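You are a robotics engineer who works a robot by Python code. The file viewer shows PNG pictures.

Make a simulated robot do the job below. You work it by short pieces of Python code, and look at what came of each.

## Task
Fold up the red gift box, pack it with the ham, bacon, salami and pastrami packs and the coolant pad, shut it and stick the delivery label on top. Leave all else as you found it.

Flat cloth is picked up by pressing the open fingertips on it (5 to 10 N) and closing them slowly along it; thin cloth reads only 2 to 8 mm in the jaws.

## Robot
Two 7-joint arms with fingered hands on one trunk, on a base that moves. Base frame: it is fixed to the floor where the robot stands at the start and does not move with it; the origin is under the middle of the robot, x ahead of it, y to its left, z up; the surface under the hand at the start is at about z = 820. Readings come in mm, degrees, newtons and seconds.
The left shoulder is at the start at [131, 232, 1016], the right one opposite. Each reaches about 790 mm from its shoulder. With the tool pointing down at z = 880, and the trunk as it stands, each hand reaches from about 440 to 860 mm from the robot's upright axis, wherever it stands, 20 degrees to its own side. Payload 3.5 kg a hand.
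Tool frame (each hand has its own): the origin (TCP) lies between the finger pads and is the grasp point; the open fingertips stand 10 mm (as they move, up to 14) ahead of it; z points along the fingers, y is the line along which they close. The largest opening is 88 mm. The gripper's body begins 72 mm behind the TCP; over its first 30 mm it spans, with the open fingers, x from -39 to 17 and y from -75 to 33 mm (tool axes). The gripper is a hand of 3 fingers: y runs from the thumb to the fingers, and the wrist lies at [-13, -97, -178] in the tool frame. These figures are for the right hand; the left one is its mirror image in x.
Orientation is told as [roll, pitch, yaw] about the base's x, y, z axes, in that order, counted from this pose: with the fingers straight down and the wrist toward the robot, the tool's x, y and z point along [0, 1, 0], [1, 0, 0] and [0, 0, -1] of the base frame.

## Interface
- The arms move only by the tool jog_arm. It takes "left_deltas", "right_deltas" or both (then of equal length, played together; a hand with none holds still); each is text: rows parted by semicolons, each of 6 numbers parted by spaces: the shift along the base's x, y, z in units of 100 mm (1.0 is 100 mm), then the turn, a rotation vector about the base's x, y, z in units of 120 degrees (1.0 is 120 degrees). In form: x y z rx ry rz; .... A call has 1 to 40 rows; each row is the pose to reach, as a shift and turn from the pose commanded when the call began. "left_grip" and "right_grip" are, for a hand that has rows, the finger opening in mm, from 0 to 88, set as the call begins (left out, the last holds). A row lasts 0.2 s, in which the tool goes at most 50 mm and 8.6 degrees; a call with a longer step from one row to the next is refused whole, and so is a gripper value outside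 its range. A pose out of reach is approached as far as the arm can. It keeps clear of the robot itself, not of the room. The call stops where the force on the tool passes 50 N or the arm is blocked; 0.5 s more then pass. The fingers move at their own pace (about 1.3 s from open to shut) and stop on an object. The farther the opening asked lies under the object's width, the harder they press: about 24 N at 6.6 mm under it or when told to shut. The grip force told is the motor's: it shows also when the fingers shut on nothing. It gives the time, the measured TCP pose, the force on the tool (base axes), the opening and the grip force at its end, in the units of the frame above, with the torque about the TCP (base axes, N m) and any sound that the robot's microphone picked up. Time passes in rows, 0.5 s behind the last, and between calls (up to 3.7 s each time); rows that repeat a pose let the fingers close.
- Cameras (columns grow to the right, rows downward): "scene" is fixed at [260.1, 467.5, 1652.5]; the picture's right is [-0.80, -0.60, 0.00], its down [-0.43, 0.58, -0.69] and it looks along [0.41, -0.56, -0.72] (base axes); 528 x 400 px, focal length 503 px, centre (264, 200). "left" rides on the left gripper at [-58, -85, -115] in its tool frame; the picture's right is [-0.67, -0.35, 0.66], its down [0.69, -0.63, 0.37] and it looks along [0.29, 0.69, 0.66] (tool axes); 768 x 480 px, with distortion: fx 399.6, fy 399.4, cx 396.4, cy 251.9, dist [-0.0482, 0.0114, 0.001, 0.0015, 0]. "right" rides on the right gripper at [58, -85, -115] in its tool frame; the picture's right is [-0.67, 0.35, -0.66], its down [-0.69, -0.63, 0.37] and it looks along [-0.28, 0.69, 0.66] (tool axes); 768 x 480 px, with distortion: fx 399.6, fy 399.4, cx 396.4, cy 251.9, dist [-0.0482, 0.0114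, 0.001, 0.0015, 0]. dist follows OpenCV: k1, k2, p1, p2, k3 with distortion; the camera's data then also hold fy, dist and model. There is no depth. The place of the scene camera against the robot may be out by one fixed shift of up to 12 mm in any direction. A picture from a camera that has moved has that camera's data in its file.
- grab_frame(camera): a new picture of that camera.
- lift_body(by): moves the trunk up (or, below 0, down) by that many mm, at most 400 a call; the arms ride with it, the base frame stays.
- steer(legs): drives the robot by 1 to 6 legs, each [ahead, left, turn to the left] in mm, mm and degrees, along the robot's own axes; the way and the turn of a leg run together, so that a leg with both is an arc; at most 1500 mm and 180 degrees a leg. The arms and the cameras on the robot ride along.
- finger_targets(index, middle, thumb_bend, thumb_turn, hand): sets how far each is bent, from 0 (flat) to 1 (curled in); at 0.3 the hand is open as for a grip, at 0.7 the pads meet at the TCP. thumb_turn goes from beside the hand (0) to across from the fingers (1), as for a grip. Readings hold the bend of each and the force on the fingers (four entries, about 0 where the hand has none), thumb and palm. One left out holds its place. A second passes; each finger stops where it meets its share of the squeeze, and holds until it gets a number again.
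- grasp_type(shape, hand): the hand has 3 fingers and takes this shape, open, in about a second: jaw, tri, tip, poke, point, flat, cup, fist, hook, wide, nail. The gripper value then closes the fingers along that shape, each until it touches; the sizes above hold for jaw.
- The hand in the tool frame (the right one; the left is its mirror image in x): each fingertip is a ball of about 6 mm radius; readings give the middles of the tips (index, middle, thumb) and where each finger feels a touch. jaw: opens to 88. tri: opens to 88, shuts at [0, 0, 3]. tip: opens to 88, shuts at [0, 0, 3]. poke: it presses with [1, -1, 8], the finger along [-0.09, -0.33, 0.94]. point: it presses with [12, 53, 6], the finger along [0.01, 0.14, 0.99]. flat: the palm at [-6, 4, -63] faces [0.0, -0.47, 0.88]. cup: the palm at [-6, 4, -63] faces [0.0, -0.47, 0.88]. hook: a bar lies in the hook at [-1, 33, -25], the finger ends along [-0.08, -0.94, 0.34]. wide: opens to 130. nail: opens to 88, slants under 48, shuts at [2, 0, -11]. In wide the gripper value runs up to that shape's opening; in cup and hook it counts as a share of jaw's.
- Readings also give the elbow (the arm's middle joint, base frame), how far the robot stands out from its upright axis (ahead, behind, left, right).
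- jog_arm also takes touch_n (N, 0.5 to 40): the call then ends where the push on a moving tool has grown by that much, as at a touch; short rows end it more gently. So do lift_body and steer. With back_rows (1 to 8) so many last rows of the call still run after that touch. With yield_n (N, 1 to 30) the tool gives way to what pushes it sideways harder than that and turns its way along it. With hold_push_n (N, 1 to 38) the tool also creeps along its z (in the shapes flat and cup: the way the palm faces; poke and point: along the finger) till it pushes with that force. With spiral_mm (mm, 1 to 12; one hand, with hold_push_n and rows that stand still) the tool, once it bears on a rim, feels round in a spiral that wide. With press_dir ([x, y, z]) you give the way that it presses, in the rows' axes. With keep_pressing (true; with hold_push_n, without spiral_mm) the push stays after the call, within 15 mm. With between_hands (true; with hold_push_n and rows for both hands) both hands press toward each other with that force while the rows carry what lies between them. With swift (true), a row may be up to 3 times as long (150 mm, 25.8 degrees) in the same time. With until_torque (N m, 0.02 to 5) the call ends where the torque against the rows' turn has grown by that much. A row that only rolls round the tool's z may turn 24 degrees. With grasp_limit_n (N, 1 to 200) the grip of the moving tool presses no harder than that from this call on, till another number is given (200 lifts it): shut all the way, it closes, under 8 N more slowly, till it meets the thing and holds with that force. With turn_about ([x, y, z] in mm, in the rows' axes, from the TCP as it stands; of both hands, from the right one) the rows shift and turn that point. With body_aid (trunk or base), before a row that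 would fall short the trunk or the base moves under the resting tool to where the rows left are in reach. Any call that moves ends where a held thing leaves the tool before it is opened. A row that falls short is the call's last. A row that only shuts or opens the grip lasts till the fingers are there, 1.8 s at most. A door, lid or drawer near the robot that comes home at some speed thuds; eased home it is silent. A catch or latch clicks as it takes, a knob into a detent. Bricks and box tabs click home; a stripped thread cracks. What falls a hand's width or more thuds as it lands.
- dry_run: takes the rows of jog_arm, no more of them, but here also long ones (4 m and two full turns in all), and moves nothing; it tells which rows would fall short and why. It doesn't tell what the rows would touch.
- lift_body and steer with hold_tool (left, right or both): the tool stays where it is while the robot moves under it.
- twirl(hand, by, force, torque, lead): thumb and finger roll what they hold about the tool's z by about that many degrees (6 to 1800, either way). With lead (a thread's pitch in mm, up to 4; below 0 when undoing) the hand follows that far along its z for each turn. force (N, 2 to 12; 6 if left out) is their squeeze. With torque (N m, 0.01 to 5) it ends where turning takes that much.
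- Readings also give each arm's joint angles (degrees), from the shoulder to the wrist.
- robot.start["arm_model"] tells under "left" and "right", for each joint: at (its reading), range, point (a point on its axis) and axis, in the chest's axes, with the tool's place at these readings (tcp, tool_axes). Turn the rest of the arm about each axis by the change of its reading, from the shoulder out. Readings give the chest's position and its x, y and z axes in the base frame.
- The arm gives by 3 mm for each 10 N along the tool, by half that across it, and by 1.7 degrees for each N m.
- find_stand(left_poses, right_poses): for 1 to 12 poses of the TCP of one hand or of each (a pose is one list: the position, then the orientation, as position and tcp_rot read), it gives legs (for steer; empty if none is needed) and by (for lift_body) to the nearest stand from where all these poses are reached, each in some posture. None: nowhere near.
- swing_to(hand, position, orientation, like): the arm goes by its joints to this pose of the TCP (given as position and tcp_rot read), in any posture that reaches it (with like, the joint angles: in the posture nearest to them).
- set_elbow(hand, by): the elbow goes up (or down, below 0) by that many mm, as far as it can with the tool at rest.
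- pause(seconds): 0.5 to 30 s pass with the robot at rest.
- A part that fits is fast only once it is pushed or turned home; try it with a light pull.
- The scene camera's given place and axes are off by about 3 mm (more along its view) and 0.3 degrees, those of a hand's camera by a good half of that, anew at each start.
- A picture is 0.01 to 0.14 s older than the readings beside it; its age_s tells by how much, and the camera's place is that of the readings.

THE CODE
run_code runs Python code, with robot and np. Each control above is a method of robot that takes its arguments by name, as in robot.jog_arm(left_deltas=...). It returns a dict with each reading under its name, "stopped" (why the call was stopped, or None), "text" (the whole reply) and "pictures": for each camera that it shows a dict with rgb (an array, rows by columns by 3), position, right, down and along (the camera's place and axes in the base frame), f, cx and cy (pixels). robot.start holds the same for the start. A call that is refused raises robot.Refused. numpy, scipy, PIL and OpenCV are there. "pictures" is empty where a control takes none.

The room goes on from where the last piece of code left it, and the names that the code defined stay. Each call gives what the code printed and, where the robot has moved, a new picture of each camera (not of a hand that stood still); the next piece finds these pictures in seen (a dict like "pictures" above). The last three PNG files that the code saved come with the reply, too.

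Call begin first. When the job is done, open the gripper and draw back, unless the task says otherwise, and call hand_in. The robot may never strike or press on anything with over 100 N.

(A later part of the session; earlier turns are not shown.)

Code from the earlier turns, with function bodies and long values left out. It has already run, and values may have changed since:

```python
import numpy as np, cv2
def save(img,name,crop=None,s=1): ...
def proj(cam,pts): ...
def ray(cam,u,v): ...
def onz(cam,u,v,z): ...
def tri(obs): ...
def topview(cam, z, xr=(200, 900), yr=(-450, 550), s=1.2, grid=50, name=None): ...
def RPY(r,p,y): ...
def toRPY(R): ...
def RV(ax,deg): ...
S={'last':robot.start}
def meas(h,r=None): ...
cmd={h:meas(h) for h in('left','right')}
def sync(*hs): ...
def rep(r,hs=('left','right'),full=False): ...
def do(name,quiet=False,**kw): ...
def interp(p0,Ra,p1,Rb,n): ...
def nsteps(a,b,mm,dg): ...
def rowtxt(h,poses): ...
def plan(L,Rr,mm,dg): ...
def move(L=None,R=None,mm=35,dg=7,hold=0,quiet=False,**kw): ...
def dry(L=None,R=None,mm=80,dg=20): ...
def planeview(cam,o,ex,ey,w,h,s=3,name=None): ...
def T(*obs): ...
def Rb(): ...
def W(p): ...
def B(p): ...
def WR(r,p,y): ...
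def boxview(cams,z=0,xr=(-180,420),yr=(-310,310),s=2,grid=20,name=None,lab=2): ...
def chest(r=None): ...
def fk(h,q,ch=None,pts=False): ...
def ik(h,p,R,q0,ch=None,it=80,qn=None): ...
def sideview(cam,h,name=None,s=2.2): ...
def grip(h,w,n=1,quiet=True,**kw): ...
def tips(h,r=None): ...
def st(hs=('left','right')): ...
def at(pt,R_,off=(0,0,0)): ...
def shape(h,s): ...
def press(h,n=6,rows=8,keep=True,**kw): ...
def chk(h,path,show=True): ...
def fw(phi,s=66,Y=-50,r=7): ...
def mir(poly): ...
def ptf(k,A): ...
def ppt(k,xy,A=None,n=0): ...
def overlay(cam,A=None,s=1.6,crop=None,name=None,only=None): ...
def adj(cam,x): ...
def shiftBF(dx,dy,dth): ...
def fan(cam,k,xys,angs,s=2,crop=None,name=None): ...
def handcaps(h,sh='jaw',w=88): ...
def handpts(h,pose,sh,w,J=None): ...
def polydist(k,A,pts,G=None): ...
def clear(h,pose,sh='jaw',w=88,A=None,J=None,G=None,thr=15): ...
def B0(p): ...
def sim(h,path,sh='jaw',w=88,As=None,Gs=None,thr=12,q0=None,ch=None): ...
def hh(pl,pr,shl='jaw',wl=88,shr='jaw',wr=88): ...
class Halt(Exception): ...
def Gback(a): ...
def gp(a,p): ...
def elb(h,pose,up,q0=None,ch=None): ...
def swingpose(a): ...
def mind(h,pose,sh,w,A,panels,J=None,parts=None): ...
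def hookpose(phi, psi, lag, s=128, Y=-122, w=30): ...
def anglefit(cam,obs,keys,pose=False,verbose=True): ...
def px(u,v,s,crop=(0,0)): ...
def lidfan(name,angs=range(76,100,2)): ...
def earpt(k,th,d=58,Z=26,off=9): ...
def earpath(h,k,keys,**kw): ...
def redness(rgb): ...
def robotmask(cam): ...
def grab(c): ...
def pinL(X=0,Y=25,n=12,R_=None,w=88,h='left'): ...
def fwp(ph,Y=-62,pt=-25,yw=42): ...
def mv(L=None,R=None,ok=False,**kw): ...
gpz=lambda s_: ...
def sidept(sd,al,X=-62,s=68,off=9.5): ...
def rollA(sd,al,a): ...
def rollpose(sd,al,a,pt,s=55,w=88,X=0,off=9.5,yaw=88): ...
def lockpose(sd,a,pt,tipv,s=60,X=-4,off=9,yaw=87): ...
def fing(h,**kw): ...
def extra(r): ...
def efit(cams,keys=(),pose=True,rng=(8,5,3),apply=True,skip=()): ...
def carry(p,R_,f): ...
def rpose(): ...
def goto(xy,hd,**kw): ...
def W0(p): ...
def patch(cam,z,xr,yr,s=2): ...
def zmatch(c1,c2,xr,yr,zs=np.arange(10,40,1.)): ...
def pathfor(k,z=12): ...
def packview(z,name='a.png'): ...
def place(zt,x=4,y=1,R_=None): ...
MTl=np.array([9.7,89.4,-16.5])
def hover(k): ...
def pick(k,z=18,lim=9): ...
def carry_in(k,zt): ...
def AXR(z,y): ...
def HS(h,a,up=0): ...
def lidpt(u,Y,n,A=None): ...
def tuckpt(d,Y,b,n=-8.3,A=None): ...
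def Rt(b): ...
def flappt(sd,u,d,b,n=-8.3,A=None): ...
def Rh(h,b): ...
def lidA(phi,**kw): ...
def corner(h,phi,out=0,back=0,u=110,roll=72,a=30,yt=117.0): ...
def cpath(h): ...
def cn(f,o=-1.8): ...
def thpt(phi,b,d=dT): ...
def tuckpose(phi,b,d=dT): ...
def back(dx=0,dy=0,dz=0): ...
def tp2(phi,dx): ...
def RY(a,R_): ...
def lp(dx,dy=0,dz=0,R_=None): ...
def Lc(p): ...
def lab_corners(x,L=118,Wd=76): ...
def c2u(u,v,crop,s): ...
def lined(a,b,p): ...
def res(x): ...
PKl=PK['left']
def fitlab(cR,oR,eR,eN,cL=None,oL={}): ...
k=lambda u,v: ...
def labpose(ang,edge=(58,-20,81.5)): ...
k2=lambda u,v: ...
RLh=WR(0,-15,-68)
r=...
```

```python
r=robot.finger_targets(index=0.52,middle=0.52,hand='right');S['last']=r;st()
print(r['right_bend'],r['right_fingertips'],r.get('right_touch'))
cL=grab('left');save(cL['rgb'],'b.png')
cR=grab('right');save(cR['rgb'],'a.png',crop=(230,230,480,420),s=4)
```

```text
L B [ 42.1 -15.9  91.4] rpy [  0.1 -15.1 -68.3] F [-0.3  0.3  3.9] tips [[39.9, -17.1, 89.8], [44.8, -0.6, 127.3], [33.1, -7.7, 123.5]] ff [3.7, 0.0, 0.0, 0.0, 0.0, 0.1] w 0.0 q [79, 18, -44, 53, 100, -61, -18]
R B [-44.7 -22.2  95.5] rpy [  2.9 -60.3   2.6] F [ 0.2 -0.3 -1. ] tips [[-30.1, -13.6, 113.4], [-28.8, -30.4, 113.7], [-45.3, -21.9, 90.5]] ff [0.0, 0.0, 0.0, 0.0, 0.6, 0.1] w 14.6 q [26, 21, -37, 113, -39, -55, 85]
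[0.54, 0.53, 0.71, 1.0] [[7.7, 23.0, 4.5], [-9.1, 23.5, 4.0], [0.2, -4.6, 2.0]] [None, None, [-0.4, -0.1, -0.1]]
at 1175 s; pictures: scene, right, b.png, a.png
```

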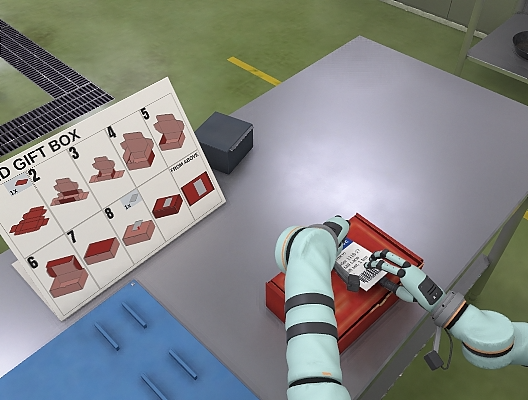

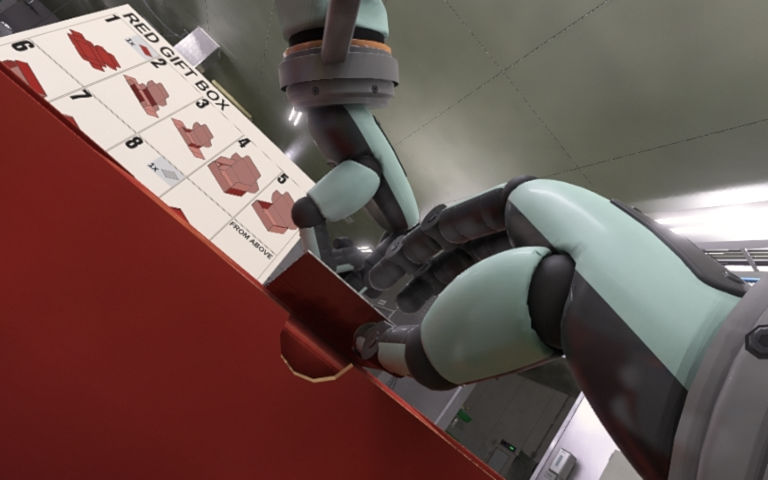

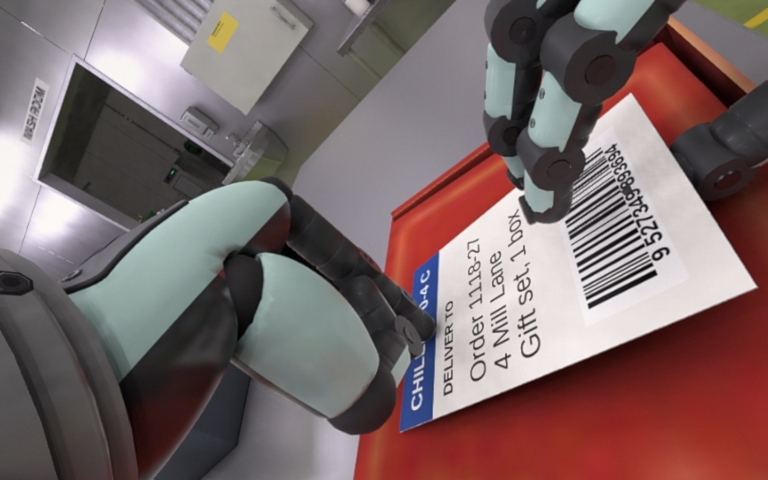

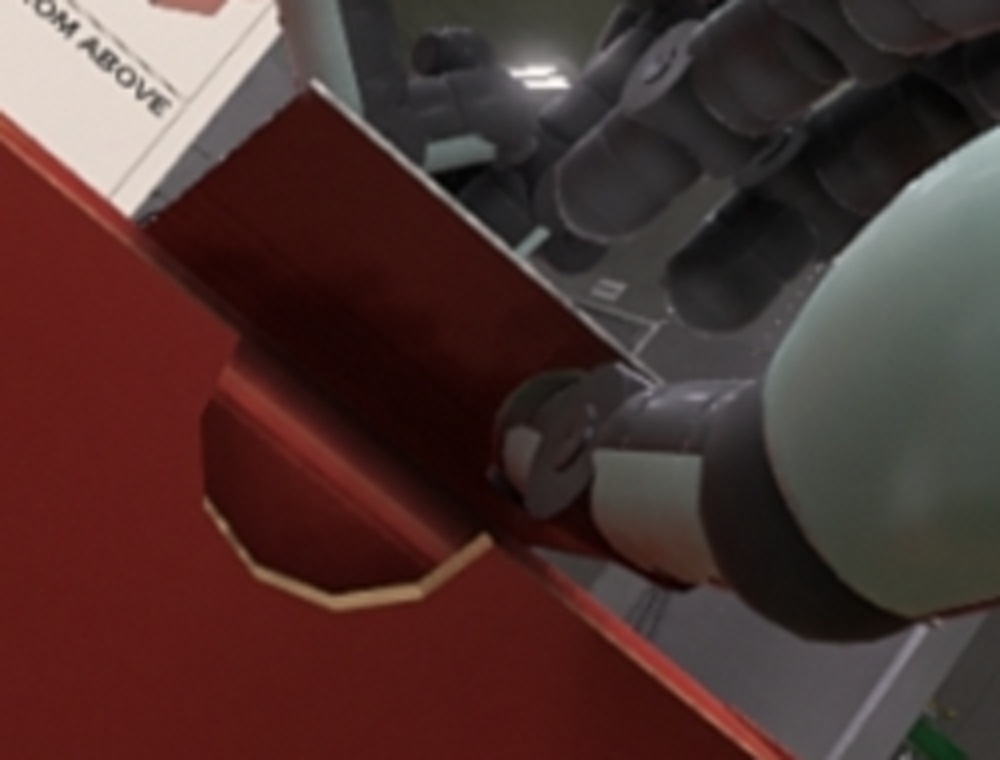

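```python
sync('right')
p,R_=cmd['right']
r=mv(R=[(p+Rb()@np.array([-14,0,0.5]),R_),(p+Rb()@np.array([-32,0,2.]),R_)],mm=2.5,dg=2,touch_n=4)
st(['left'])
cL=grab('left');save(cL['rgb'],'b.png')
boxview([cL],z=81,xr=(-110,110),yr=(-140,140),s=3,name='c.png');
```

```text
R B [-74.3 -22.3  97. ] rpy [  2.8 -60.2   2.6] F [ 0.7  0.2 -0.1] tips [[-57.7, -16.6, 117.7], [-57.2, -30.1, 115.9], [-74.1, -21.7, 91.0]] ff [0.1, 0.0, 0.0, 0.1, 0.0, 0.0] w 15.9 q [21, 21, -38, 119, -40, -57, 83]
L B [ 41.6 -15.7  88.7] rpy [  0.1 -15.  -68.2] F [ 0.5 -0.2  0.5] tips [[39.4, -16.9, 87.1], [44.3, -0.4, 124.6], [32.3, -5.9, 121.7]] ff [0.0, 0.0, 0.1, 0.0, 0.0, 0.0] w 0.0 q [78, 18, -44, 53, 100, -61, -18]
at 1178 s; pictures: scene, right, b.png, c.png
```

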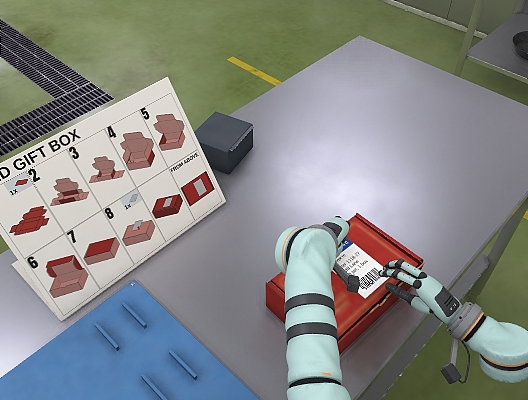

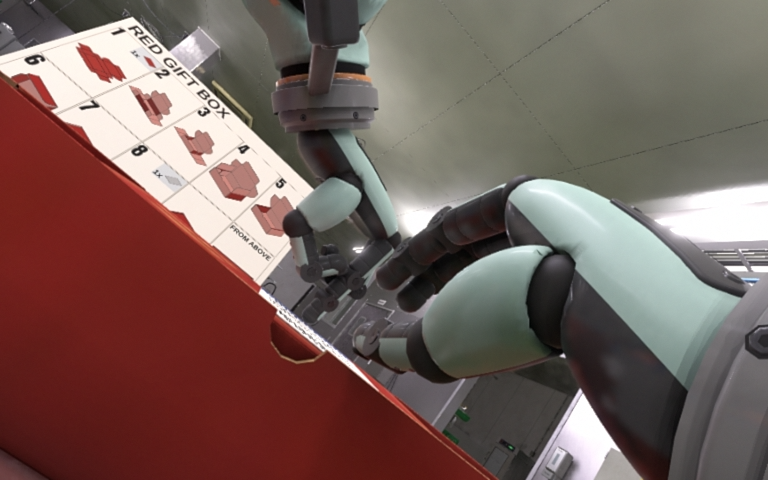

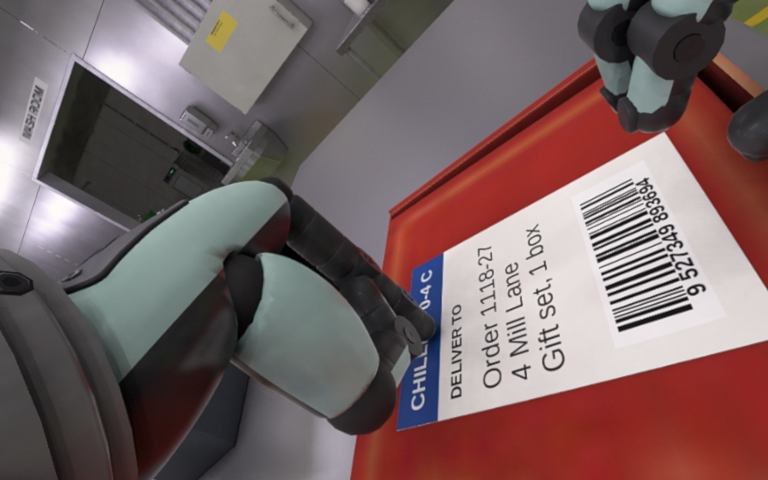

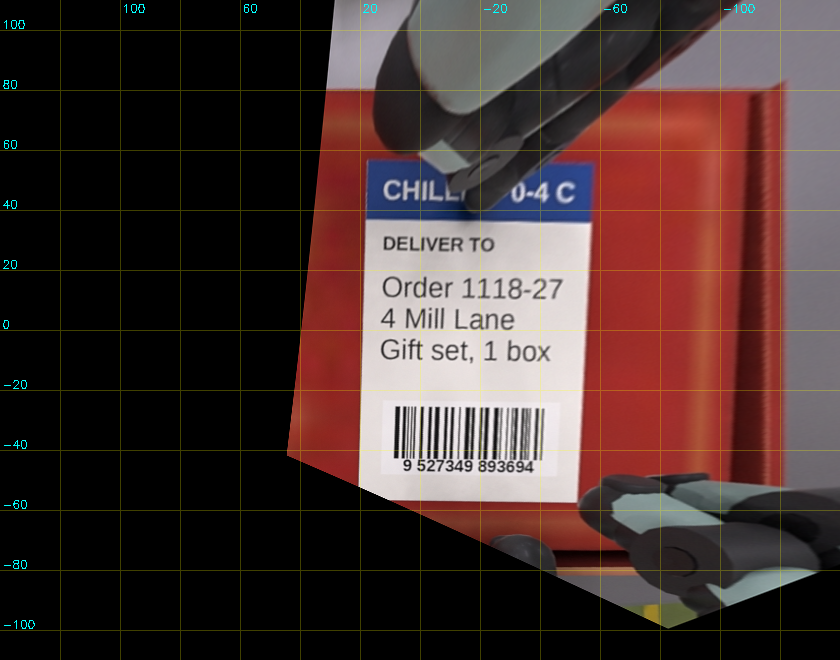

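```python
p,R_=cmd['right']
r=mv(R=[(p+Rb()@np.array([-20,0,12]),R_),(W((-110,-90,190)),WR(0,-55,5))],mm=20,dg=4)
def dab(X,Y,F=8,t=1.5,zt=86.5):
    sync('left');cur=B(cmd['left'][0]+cmd['left'][1]@PKl)
    move(L=[at((cur[0],cur[1],max(cur[2],zt+8)),RLh,PKl),at((X,Y,zt+8),RLh,PKl),at((X,Y,zt+2),RLh,PKl)],mm=9,dg=3,quiet=True)
    r=move(L=at((X,Y,zt-9),RLh,PKl),mm=1.5,dg=3,touch_n=2.5,quiet=True)
    z0=B(meas('left')[0]+meas('left')[1]@np.array(r['left_fingertips'][0]))[2]
    for i in range(6):
        f=r['left_finger forces'][0]
        if f>=F-1: break
        p,R_=cmd['left'];dz=min(2.0,max(.5,(F-f)*.35))
        r=move(L=(p-np.array([0,0,dz]),R_),mm=2,hold=1,quiet=True)
    r=do('pause',quiet=True,seconds=t)
    tip=B(meas('left')[0]+meas('left')[1]@np.array(r['left_fingertips'][0]))
    ex=[l for l in r['text'].split('\n') if 'sound' in l or 'click' in l]
    print((X,Y),'tip',tip.round(1),'z0 %.1f'%z0,'F',r['left_contact_force'],r['left_finger forces'][:3],ex)
    return r
r=dab(0,-20,F=8,t=2)
cL=grab('left');save(cL['rgb'],'b.png')
```

```text
R B [-108.6  -88.8  190.5] rpy [  0.1 -55.    5. ] F [ 0.1 -0.9 -0.6] tips [[-90.2, -82.3, 209.5], [-89.9, -96.0, 208.0], [-109.0, -88.3, 184.5]] ff [0.0, 0.0, 0.0, 0.0, 0.1, 0.0] w 15.8 q [23, 29, -25, 142, -2, -76, 65]
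(0, -20) tip [ -2.8 -17.8  83.9] z0 85.4 F [-2.2, 1.0, 9.6] [9.6, 0.0, 0.0] []
at 1187 s; pictures: scene, right, left, b.png
```

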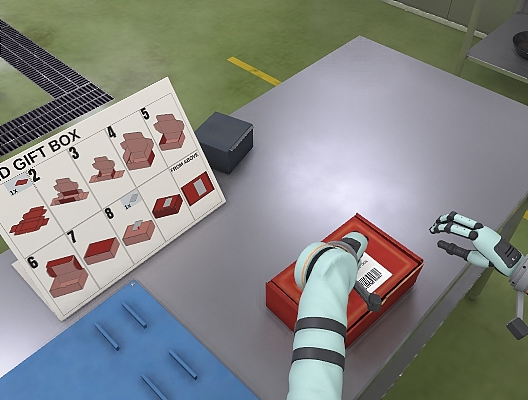

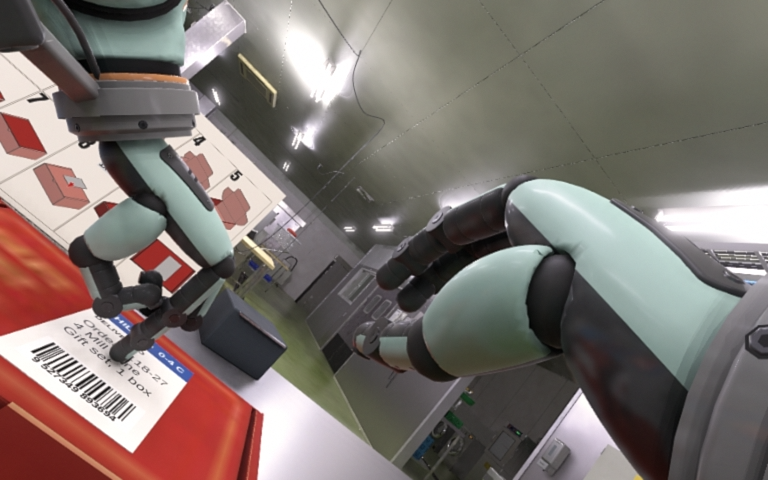

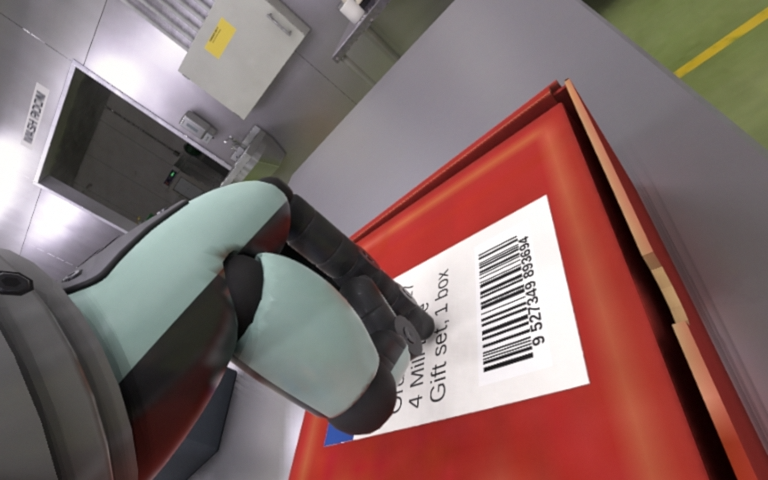

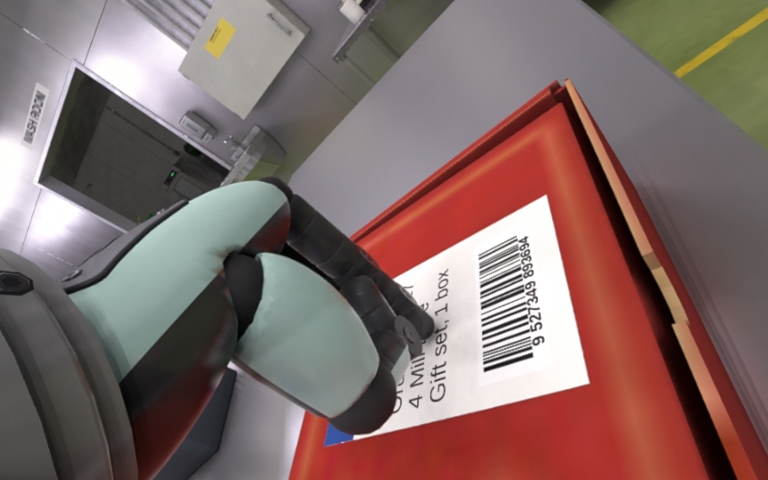

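```python
for X,Y in [(46,7),(46,-19),(46,-45),(15,-45),(-15,-45),(-45,-45),(-45,-19),(-45,7),(-15,7),(15,7),(22,-19),(-22,-19)]:
    r=dab(X+2,Y-2,F=8,t=1.0,zt=86.5 if X>0 else 85.5)
sync('left');p,R_=cmd['left']
r=mv(L=(p+np.array([0,0,25]),R_),mm=6)
r=mv(L=(W((20,60,165)),RLh),mm=20)
```

```text
(48, 5) tip [40.4 17.4 86.5] z0 85.8 F [0.1, -0.5, 4.0] [4.3, 0.0, 0.0] []
(48, -21) tip [ 44.2 -17.6  86. ] z0 85.2 F [-0.3, -0.2, 7.5] [7.8, 0.0, 0.0] []
(48, -47) tip [ 46.9 -43.7  85. ] z0 84.5 F [-0.5, 1.2, 9.1] [8.8, 0.0, 0.0] []
(17, -47) tip [ 14.1 -44.2  85.1] z0 85.5 F [-1.2, 2.4, 7.1] [7.6, 0.1, 0.1] []
(-13, -47) tip [-16.1 -44.1  82.9] z0 82.8 F [0.0, 1.3, 10.0] [8.9, 0.0, 0.0] []
(-43, -47) tip [-43.4 -43.9  82.7] z0 83.9 F [-0.6, 1.3, 8.3] [8.4, 0.0, 0.0] []
(-43, -21) tip [-46.  -19.5  84.1] z0 84.3 F [1.8, -0.4, 6.9] [7.4, 0.0, 0.0] []
(-43, 5) tip [-47.    8.6  81.9] z0 82.8 F [1.2, 0.3, 5.5] [6.5, 0.0, 0.1] []
(-13, 5) tip [-16.1   6.4  82.8] z0 82.9 F [1.3, -1.3, 7.9] [7.5, 0.1, 0.1] []
(17, 5) tip [15.2  9.3 83.5] z0 84.8 F [0.1, 0.1, 6.9] [6.9, 0.0, 0.0] []
(24, -21) tip [ 21.7 -19.5  84.8] z0 84.3 F [0.6, 0.0, 7.5] [7.9, 0.0, 0.1] []
(-20, -21) tip [-23.5 -18.4  85.1] z0 85.4 F [0.8, 0.1, 8.6] [8.3, 0.0, 0.0] []
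L B [-22.2 -16.1 109.7] rpy [  0.2 -14.9 -68.2] F [ 0.  -0.2  0.2] tips [[-22.9, -17.1, 106.9], [-19.6, -1.0, 145.7], [-31.6, -6.4, 142.7]] ff [0.0, 0.1, 0.0, 0.0, 0.1, 0.1] w 0.0 q [73, 26, -47, 79, 91, -62, 3]
L B [ 22.2  60.7 159.3] rpy [  0.1 -15.  -67.8] F [0.  0.  0.1] tips [[21.5, 59.7, 156.5], [24.7, 76.0, 195.2], [12.7, 70.4, 192.3]] ff [0.0, 0.0, 0.0, 0.0, 0.0, 0.0] w 0.0 q [77, 33, -40, 73, 105, -70, -6]
at 1259 s; pictures: scene, left
```

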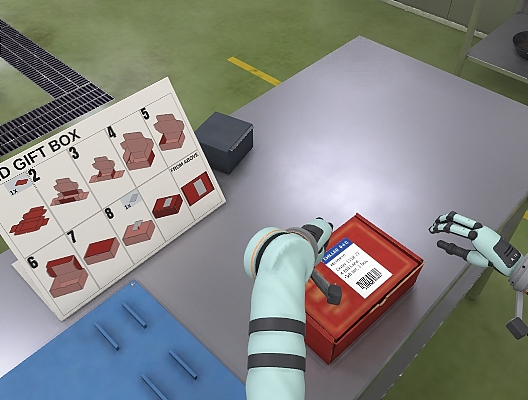

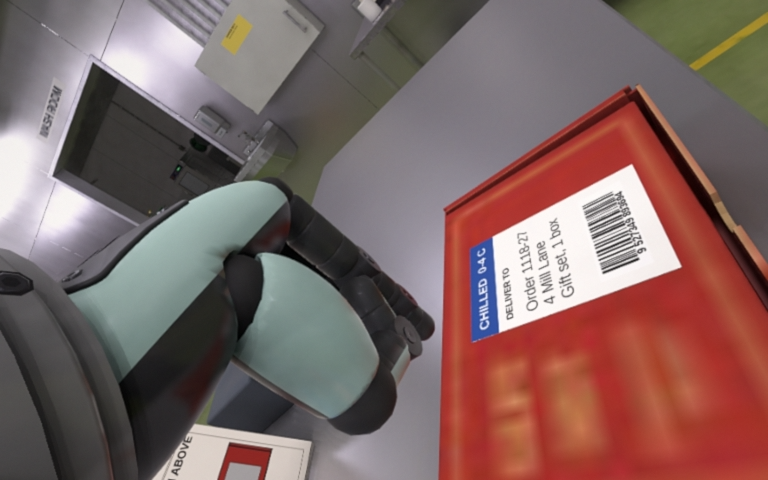

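```python
cL0=seen['left']
boxview([cL0],z=80,xr=(-110,110),yr=(-140,140),s=3,name='a.png');
viewL=cmd['left']
r=dab(20,0,F=3.5,t=.5)
c1=grab('left')
p,R_=cmd['left']
for i in range(1,5):
    r=move(L=(p+Rb()@np.array([1.5*i,0,0]),R_),mm=1.5,hold=1,quiet=True)
    tip=B(meas('left')[0]+meas('left')[1]@np.array(r['left_fingertips'][0]))
    print(tip.round(1),(Rb().T@np.array(r['left_contact_force'])).round(1),r['left_finger forces'][0])
p,R_=cmd['left']
r=mv(L=(p+np.array([0,0,20]),R_),mm=5)
r=mv(L=viewL,mm=20)
cL1=grab('left')
boxview([cL1],z=80,xr=(-110,110),yr=(-140,140),s=3,name='b.png');
```

```text
(20, 0) tip [14.2  2.5 83.5] z0 85.3 F [0.8, -0.6, 3.0] [3.2, 0.0, 0.0] []
[16.2  1.1 84.1] [-1.3  1.7  2.6] 3.2
[18.   1.  85.3] [-2.2  0.6  3.4] 4.0
[19.9  1.1 84.6] [-1.8  0.3  6.2] 5.0
[21.4 -0.5 85. ] [-0.9 -0.5  5.5] 5.8
L B [ 25.8   2.3 107.4] rpy [ -0.2 -15.1 -67.6] F [ 0.6 -0.9  1.2] tips [[24.4, 0.8, 105.6], [28.5, 17.7, 143.3], [16.5, 12.2, 140.4]] ff [0.0, 0.0, 0.0, 0.0, 0.0, 0.1] w 0.0 q [76, 24, -43, 65, 98, -64, -10]
L B [ 20.9  62.5 159.2] rpy [  0.1 -14.9 -67.9] F [0.6 0.6 0.4] tips [[19.7, 62.0, 157.1], [23.5, 77.7, 195.2], [11.5, 72.2, 192.2]] ff [0.1, 0.0, 0.0, 0.1, 0.0, 0.1] w 0.0 q [76, 33, -40, 74, 105, -71, -5]
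at 1271 s; pictures: scene, a.png, b.png
```

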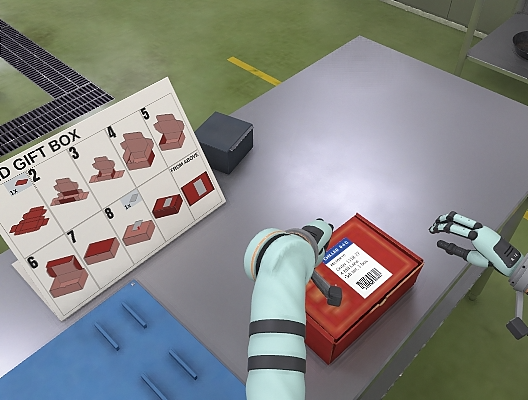

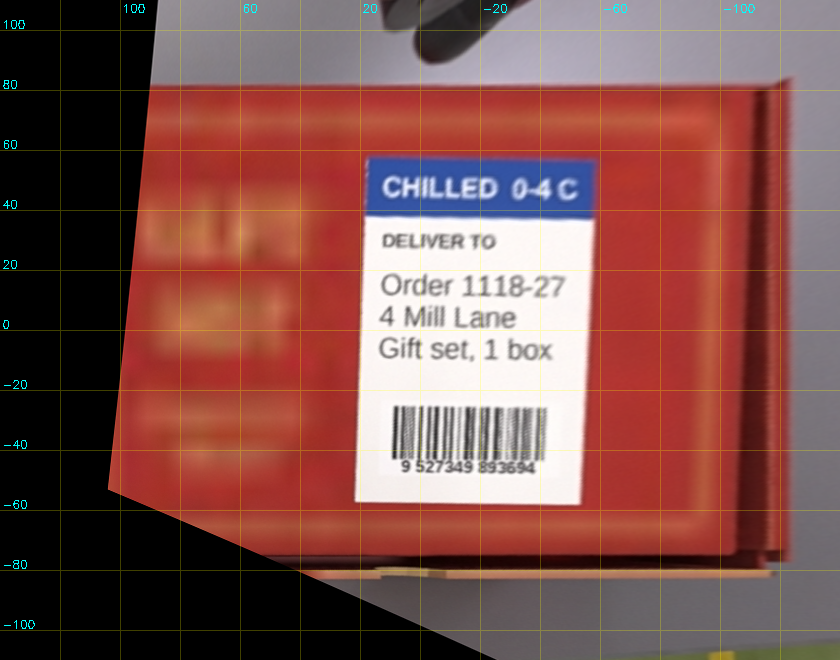

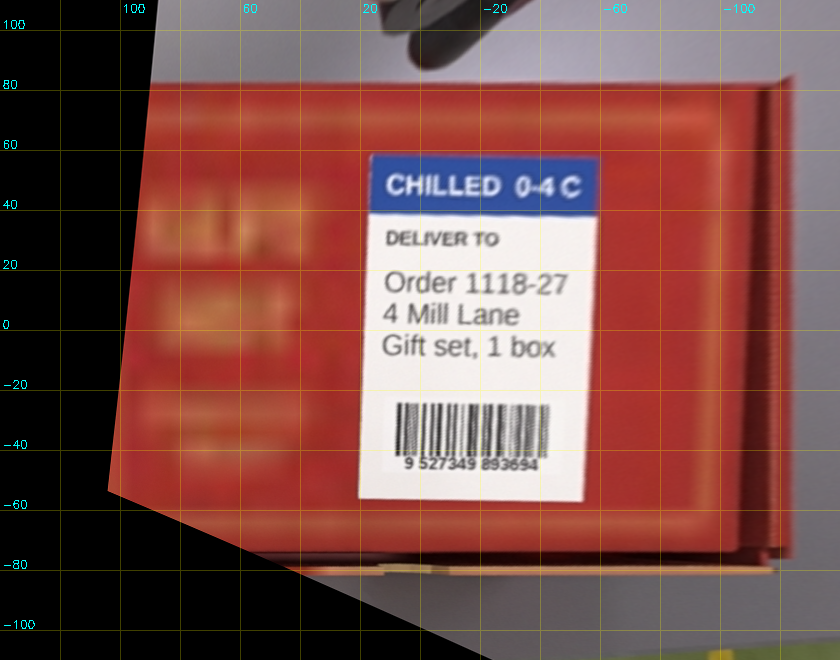

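```python
print(MTl)
for Rf in [WR(0,22,-84),WR(0,15,-80),WR(0,10,-75)]:
    print('--')
    pl=[at((10,20,170),Rf,MTl),at((0,-35,110),Rf,MTl),at((0,-35,86),Rf,MTl),at((0,0,86),Rf,MTl)]
    sim('left',pl,sh='flat',thr=30)
    print(hh(pl[2],cmd['right'],'flat',88,'jaw',30))
```

```text
[  9.7  89.4 -16.5]
--
[ -9. 108. 188.] [  97   28  -55   54  126 -113   -1]  
[-19.  53. 128.] [  94   20  -57   51  118 -105   -2]  middle-lid:22 index-lid:28
[-19.  53. 104.] [  92   19  -58   51  115 -102   -4]  middle-lid:-2 index-lid:4
[-19.  88. 104.] [  89   25  -57   58  116 -103   -3]  middle-lid:-2 index-lid:4
(105, 'thumb', 'index')
--
[-15. 108. 177.] [  92   33  -53   64  123 -105    2]  
[-25.  53. 117.] [ 89  25 -55  62 114 -97   1]  middle-lid:22 index-lid:27
[-25.  53.  93.] [ 86  24 -55  61 111 -94  -1]  middle-lid:-2 index-lid:3 thumb-lid:29
[-25.  88.  93.] [ 84  29 -54  66 113 -95  -1]  middle-lid:-2 index-lid:3 thumb-lid:29
(107, 'thumb', 'thumb')
--
[-23. 105. 169.] [ 88  36 -51  72 119 -98   6]  
[-33.  50. 109.] [ 84  28 -54  70 109 -90   6]  middle-lid:21 index-lid:26
[-33.  50.  85.] [ 82  27 -54  70 107 -88   4]  middle-lid:-3 index-lid:2 thumb-lid:26
[-33.  85.  85.] [ 79  32 -53  74 108 -89   3]  middle-lid:-3 index-lid:2 thumb-lid:26
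(106, 'thumb', 'thumb')
at 1271 s; pictures: none, as the robot has not moved
```

```python
Rf=WR(0,15,-80)
r=mv(L=(W((-15,100,185)),WR(0,5,-76)),mm=25,dg=5)
shape('left','flat')
r=mv(L=[at((0,0,150),Rf,MTl),at((0,-32,105),Rf,MTl),at((0,-32,93),Rf,MTl)],mm=12,dg=4)
r=mv(L=at((0,-32,80),Rf,MTl),mm=1.5,touch_n=3)
print(r['left_finger forces'],r.get('left_touch'))
cA=grab('right');cSA=grab('scene')
save(cA['rgb'],'a.png',crop=(0,240,320,480),s=3)
```

```text
L B [-17.8 100.5 185.4] rpy [  0.1   5.2 -76.2] F [-0.9  0.5  0. ] tips [[-19.3, 100.9, 183.5], [-9.9, 102.4, 223.7], [-22.9, 99.7, 220.7]] ff [0.0, 0.1, 0.1, 0.1, 0.1, 0.1] w 0.0 q [87, 38, -48, 73, 120, -95, 3]
L B [-21.8  54.3  98.9] rpy [ -0.4  15.1 -79.9] F [ 0.6 -0.3 -0.1] tips [[-16.5, -26.2, 95.8], [3.3, -32.0, 91.1], [-45.8, -5.9, 124.4]] ff [0.1, 0.0, 0.1, 0.0, 0.1, 0.0] w 0.0 q [87, 25, -55, 62, 112, -95, 0]
L B [-25.7  55.3  90.5] rpy [  0.2  14.8 -80. ] F [ 0.4 -0.2  1.7] tips [[-21.8, -26.8, 87.3], [-0.9, -33.4, 84.5], [-49.6, -6.0, 115.7]] ff [0.1, 1.1, 0.1, 0.0, 0.1, 0.1] w 0.0 q [85, 26, -56, 64, 111, -94, 0]
[0.1, 1.1, 0.1, 0.0, 0.1, 0.1] [None, [8.4, 91.6, -13.0], None]
at 1278 s; pictures: scene, left, a.png
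```

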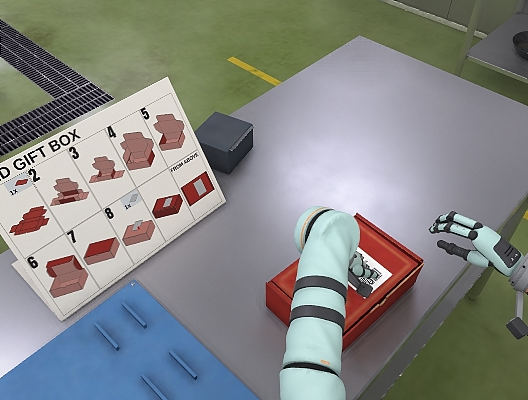

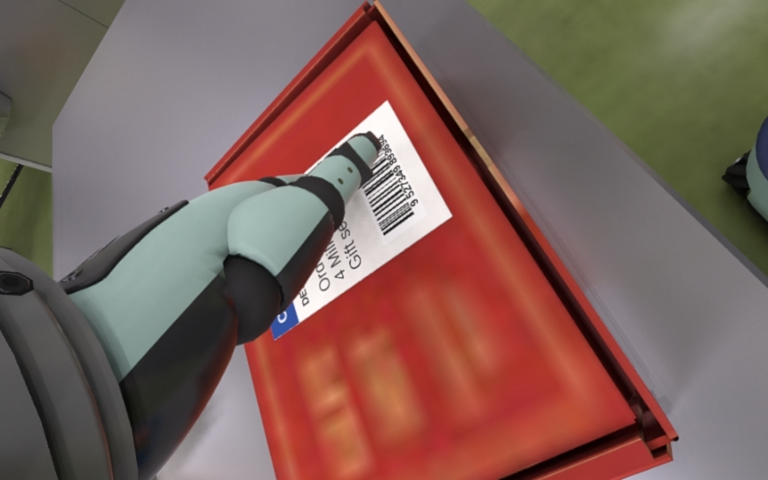

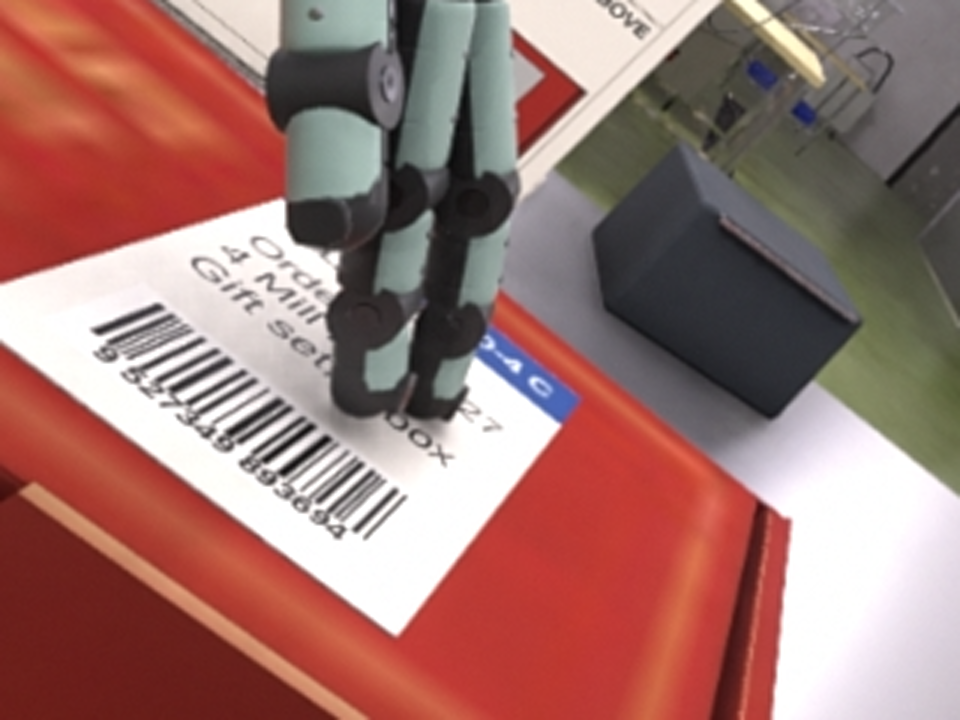

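```python
for i in range(5):
    if sum(r['left_finger forces'][:2])>2.2: break
    p,R_=cmd['left'];r=move(L=(p-np.array([0,0,.8]),R_),mm=1,hold=1,quiet=True)
print(r['left_finger forces'])
cA=grab('right')
p,R_=cmd['left']
for i in range(1,7):
    r=move(L=(p+Rb()@np.array([0,2*i,0]),R_),mm=2,hold=3,quiet=True)
    tip=B(meas('left')[0]+meas('left')[1]@np.array(r['left_fingertips'][1]))
    print(tip.round(1),(Rb().T@np.array(r['left_contact_force'])).round(1),r['left_finger forces'][:2])
cB=grab('right')
save(cA['rgb'],'a.png',crop=(0,240,320,480),s=3)
save(cB['rgb'],'b.png',crop=(0,240,320,480),s=3)
```

```text
[0.0, 2.7, 0.0, 0.0, 0.0, 0.1]
[ -3.  -32.7  82.7] [ 0.9 -0.6  2.1] [0.0, 2.4]
[ -3.2 -28.8  82.7] [-0.1 -0.7  1.8] [0.0, 2.2]
[ -3.2 -26.3  81.6] [ 0.3 -1.8  3.3] [0.1, 3.3]
[ -2.1 -23.1  83.5] [-0.8 -1.5  2.8] [0.0, 2.9]
[ -2.9 -21.6  84.4] [-0.8 -1.   2.5] [0.1, 2.9]
[ -3.1 -17.4  82.1] [ 0.2 -1.6  6.6] [0.1, 6.0]
at 1285 s; pictures: scene, left, a.png, b.png
```

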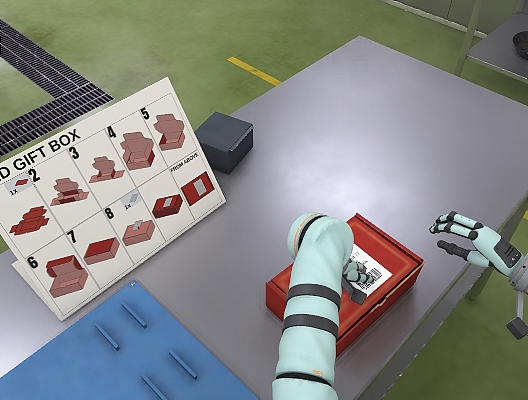

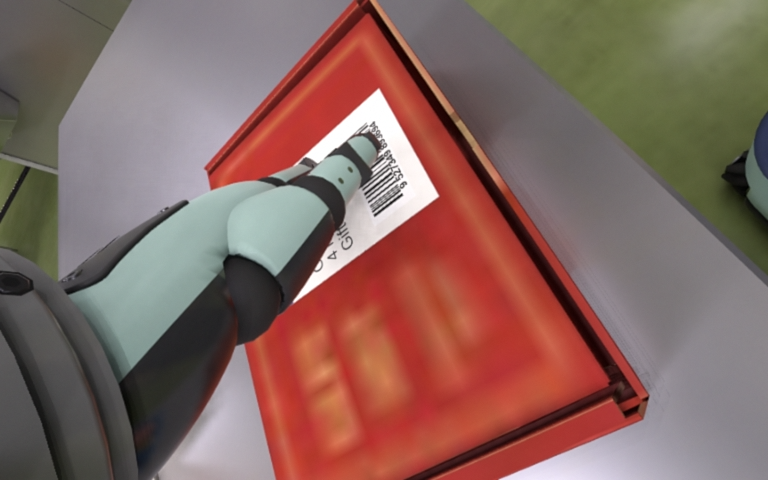

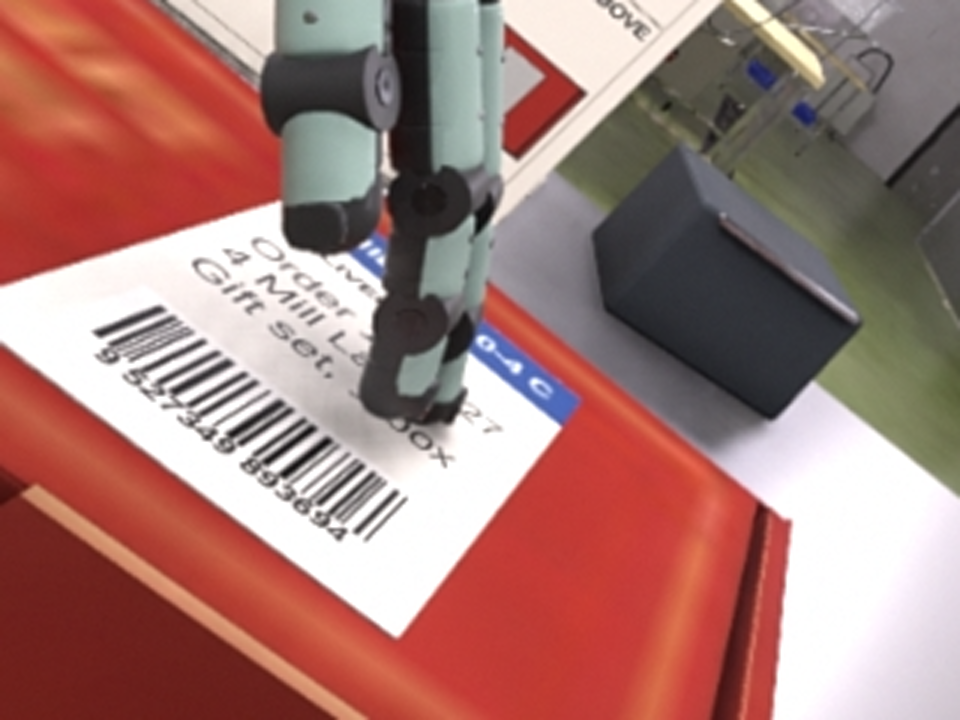

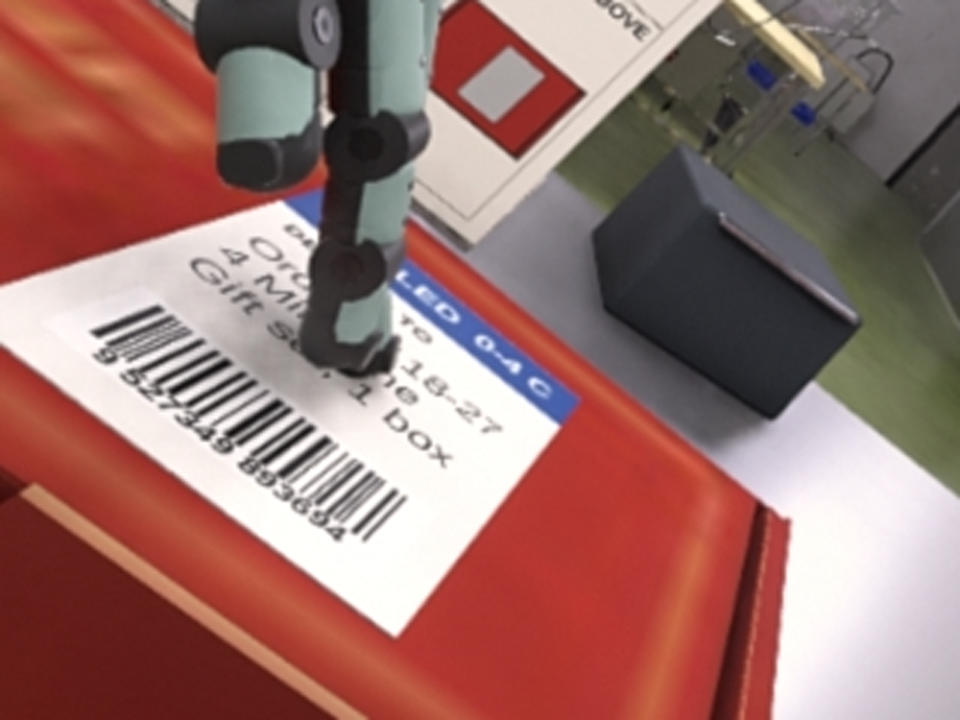

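```python
sync('left');p,R_=cmd['left']
move(L=(p+np.array([0,0,12]),R_),mm=5,quiet=True)
for X in (47,28,10,-8,-26,-43):
    move(L=[at((X,-47,96),Rf,MTl),at((X,-47,88.5),Rf,MTl)],mm=14,dg=4,quiet=True)
    r=move(L=at((X,-47,76),Rf,MTl),mm=1.5,touch_n=3.5,quiet=True)
    p,R_=cmd['left']
    r=move(L=[(p,R_),(p+Rb()@np.array([0,56,0]),R_)],mm=4,hold=1,hold_push_n=5.5,press_dir=[0,0,-1],quiet=True)
    tip=B(meas('left')[0]+meas('left')[1]@np.array(r['left_fingertips'][1]))
    print(X,r['stopped'],tip.round(1),(Rb().T@np.array(r['left_contact_force'])).round(1),r['left_finger forces'][:2])
    sync('left');p,R_=cmd['left']
    move(L=(p+np.array([0,0,14]),R_),mm=5,quiet=True)
r=mv(L=(W((-20,110,175)),Rf),mm=20)
cB=grab('right');save(cB['rgb'],'b.png',crop=(0,240,320,480),s=3)
```

```text
47 None [48.5  6.7 84.1] [ 0.7 -2.7  6. ] [0.0, 5.8]
28 None [26.3  9.8 81.7] [-0.7 -4.2  6.3] [0.0, 6.5]
10 None [ 8.9 11.8 82.5] [ 0.1 -3.6  5.4] [0.0, 6.1]
-8 None [-9.   8.7 81.5] [ 0.1 -3.5  6.2] [0.1, 6.2]
-26 None [-26.8   8.4  81.9] [ 0.1 -4.7  6.8] [0.0, 5.9]
-43 None [-44.1  10.   80.8] [-0.1 -2.6  5.9] [0.1, 6.0]
L B [-17.8 112.9 170.9] rpy [ -0.8  16.5 -80. ] F [-0.3 -0.1 -0.3] tips [[-13.4, 28.8, 168.1], [7.9, 26.2, 162.3], [-39.6, 51.2, 195.9]] ff [0.0, 0.0, 0.0, 0.0, 0.0, 0.0] w 80.4 q [91, 34, -52, 66, 123, -107, 4]
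at 1335 s; pictures: scene, left, b.png
```

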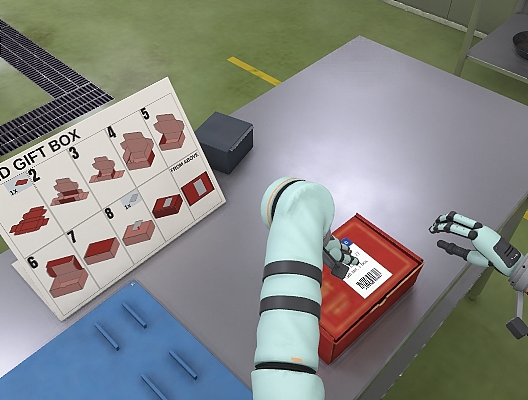

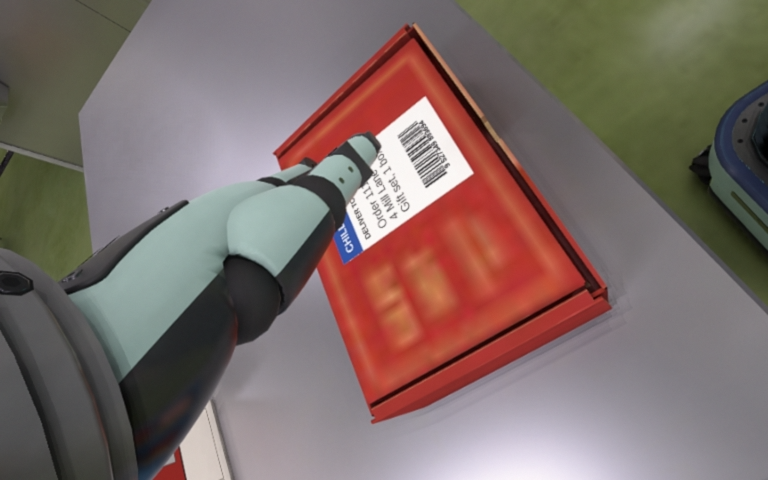

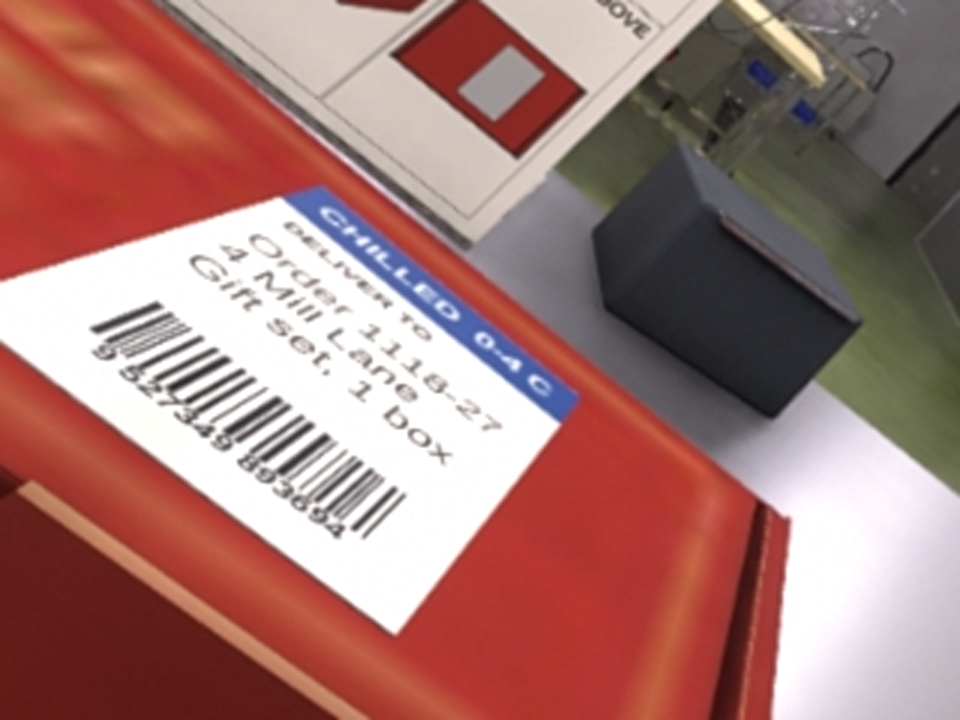

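```python
r=mv(L=(W((-40,200,260)),WR(0,0,-60)),mm=30,dg=5)
shape('left','jaw')
r=mv(L=(W((-60,290,280)),WR(0,-10,-40)),R=(W((-100,-190,270)),WR(0,-35,15)),mm=25,dg=5,left_grip=88,right_grip=88)
r=do('pause',quiet=True,seconds=5);st()
cS=grab('scene');cL=grab('left');cR=grab('right')
s0=robot.start['pictures']['scene']['rgb']
save(np.hstack([s0,cS['rgb']]),'a.png',s=1.6)
save(cS['rgb'],'b.png',crop=(255,195,435,375),s=5)
```

```text
L B [-39.5 198.4 260.8] rpy [  0.5  -0.3 -59.8] F [-0.1  1.  -0.6] tips [[-8.2, 123.2, 282.0], [13.5, 126.9, 278.8], [-44.3, 140.9, 300.5]] ff [0.0, 0.1, 0.1, 0.0, 0.0, 0.0] w 80.4 q [84, 58, -41, 90, 123, -94, 19]
L B [-60.3 290.3 281. ] rpy [  0.3 -10.  -39.6] F [ 0.7 -0.3 -0.6] tips [[-26.7, 255.8, 287.7], [-16.5, 265.4, 286.6], [-98.4, 321.9, 271.0]] ff [0.0, 0.0, 0.0, 0.1, 0.0, 0.0] w 82.9 q [70, 78, -30, 106, 115, -79, 29]
R B [ -98.6 -185.8  267.9] rpy [ -0.  -34.9  14.7] F [-0.3 -0.5 -0.4] tips [[-61.6, -171.0, 291.5], [-54.6, -184.0, 294.6], [-137.7, -195.5, 239.0]] ff [0.0, 0.0, 0.0, 0.1, 0.1, 0.0] w 80.7 q [38, 41, 12, 137, 73, -104, 55]
L B [-60.5 290.3 281.1] rpy [  0.3 -10.  -39.7] F [ 0.2 -0.5  0.7] tips [[-27.0, 255.7, 287.8], [-16.8, 265.3, 286.7], [-98.6, 322.0, 271.1]] ff [0.0, 0.0, 0.1, 0.0, 0.1, 0.0] w 82.9 q [70, 78, -30, 106, 115, -79, 29]
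R B [ -98.9 -185.5  267.8] rpy [ -0.  -34.9  14.7] F [ 1.3 -0.9 -0.3] tips [[-60.9, -169.9, 292.9], [-54.8, -183.7, 294.5], [-138.0, -195.2, 238.9]] ff [0.0, 0.0, 0.1, 0.0, 0.0, 0.1] w 80.7 q [38, 41, 12, 137, 73, -104, 55]
at 1345 s; pictures: scene, right, left, a.png, b.png
```

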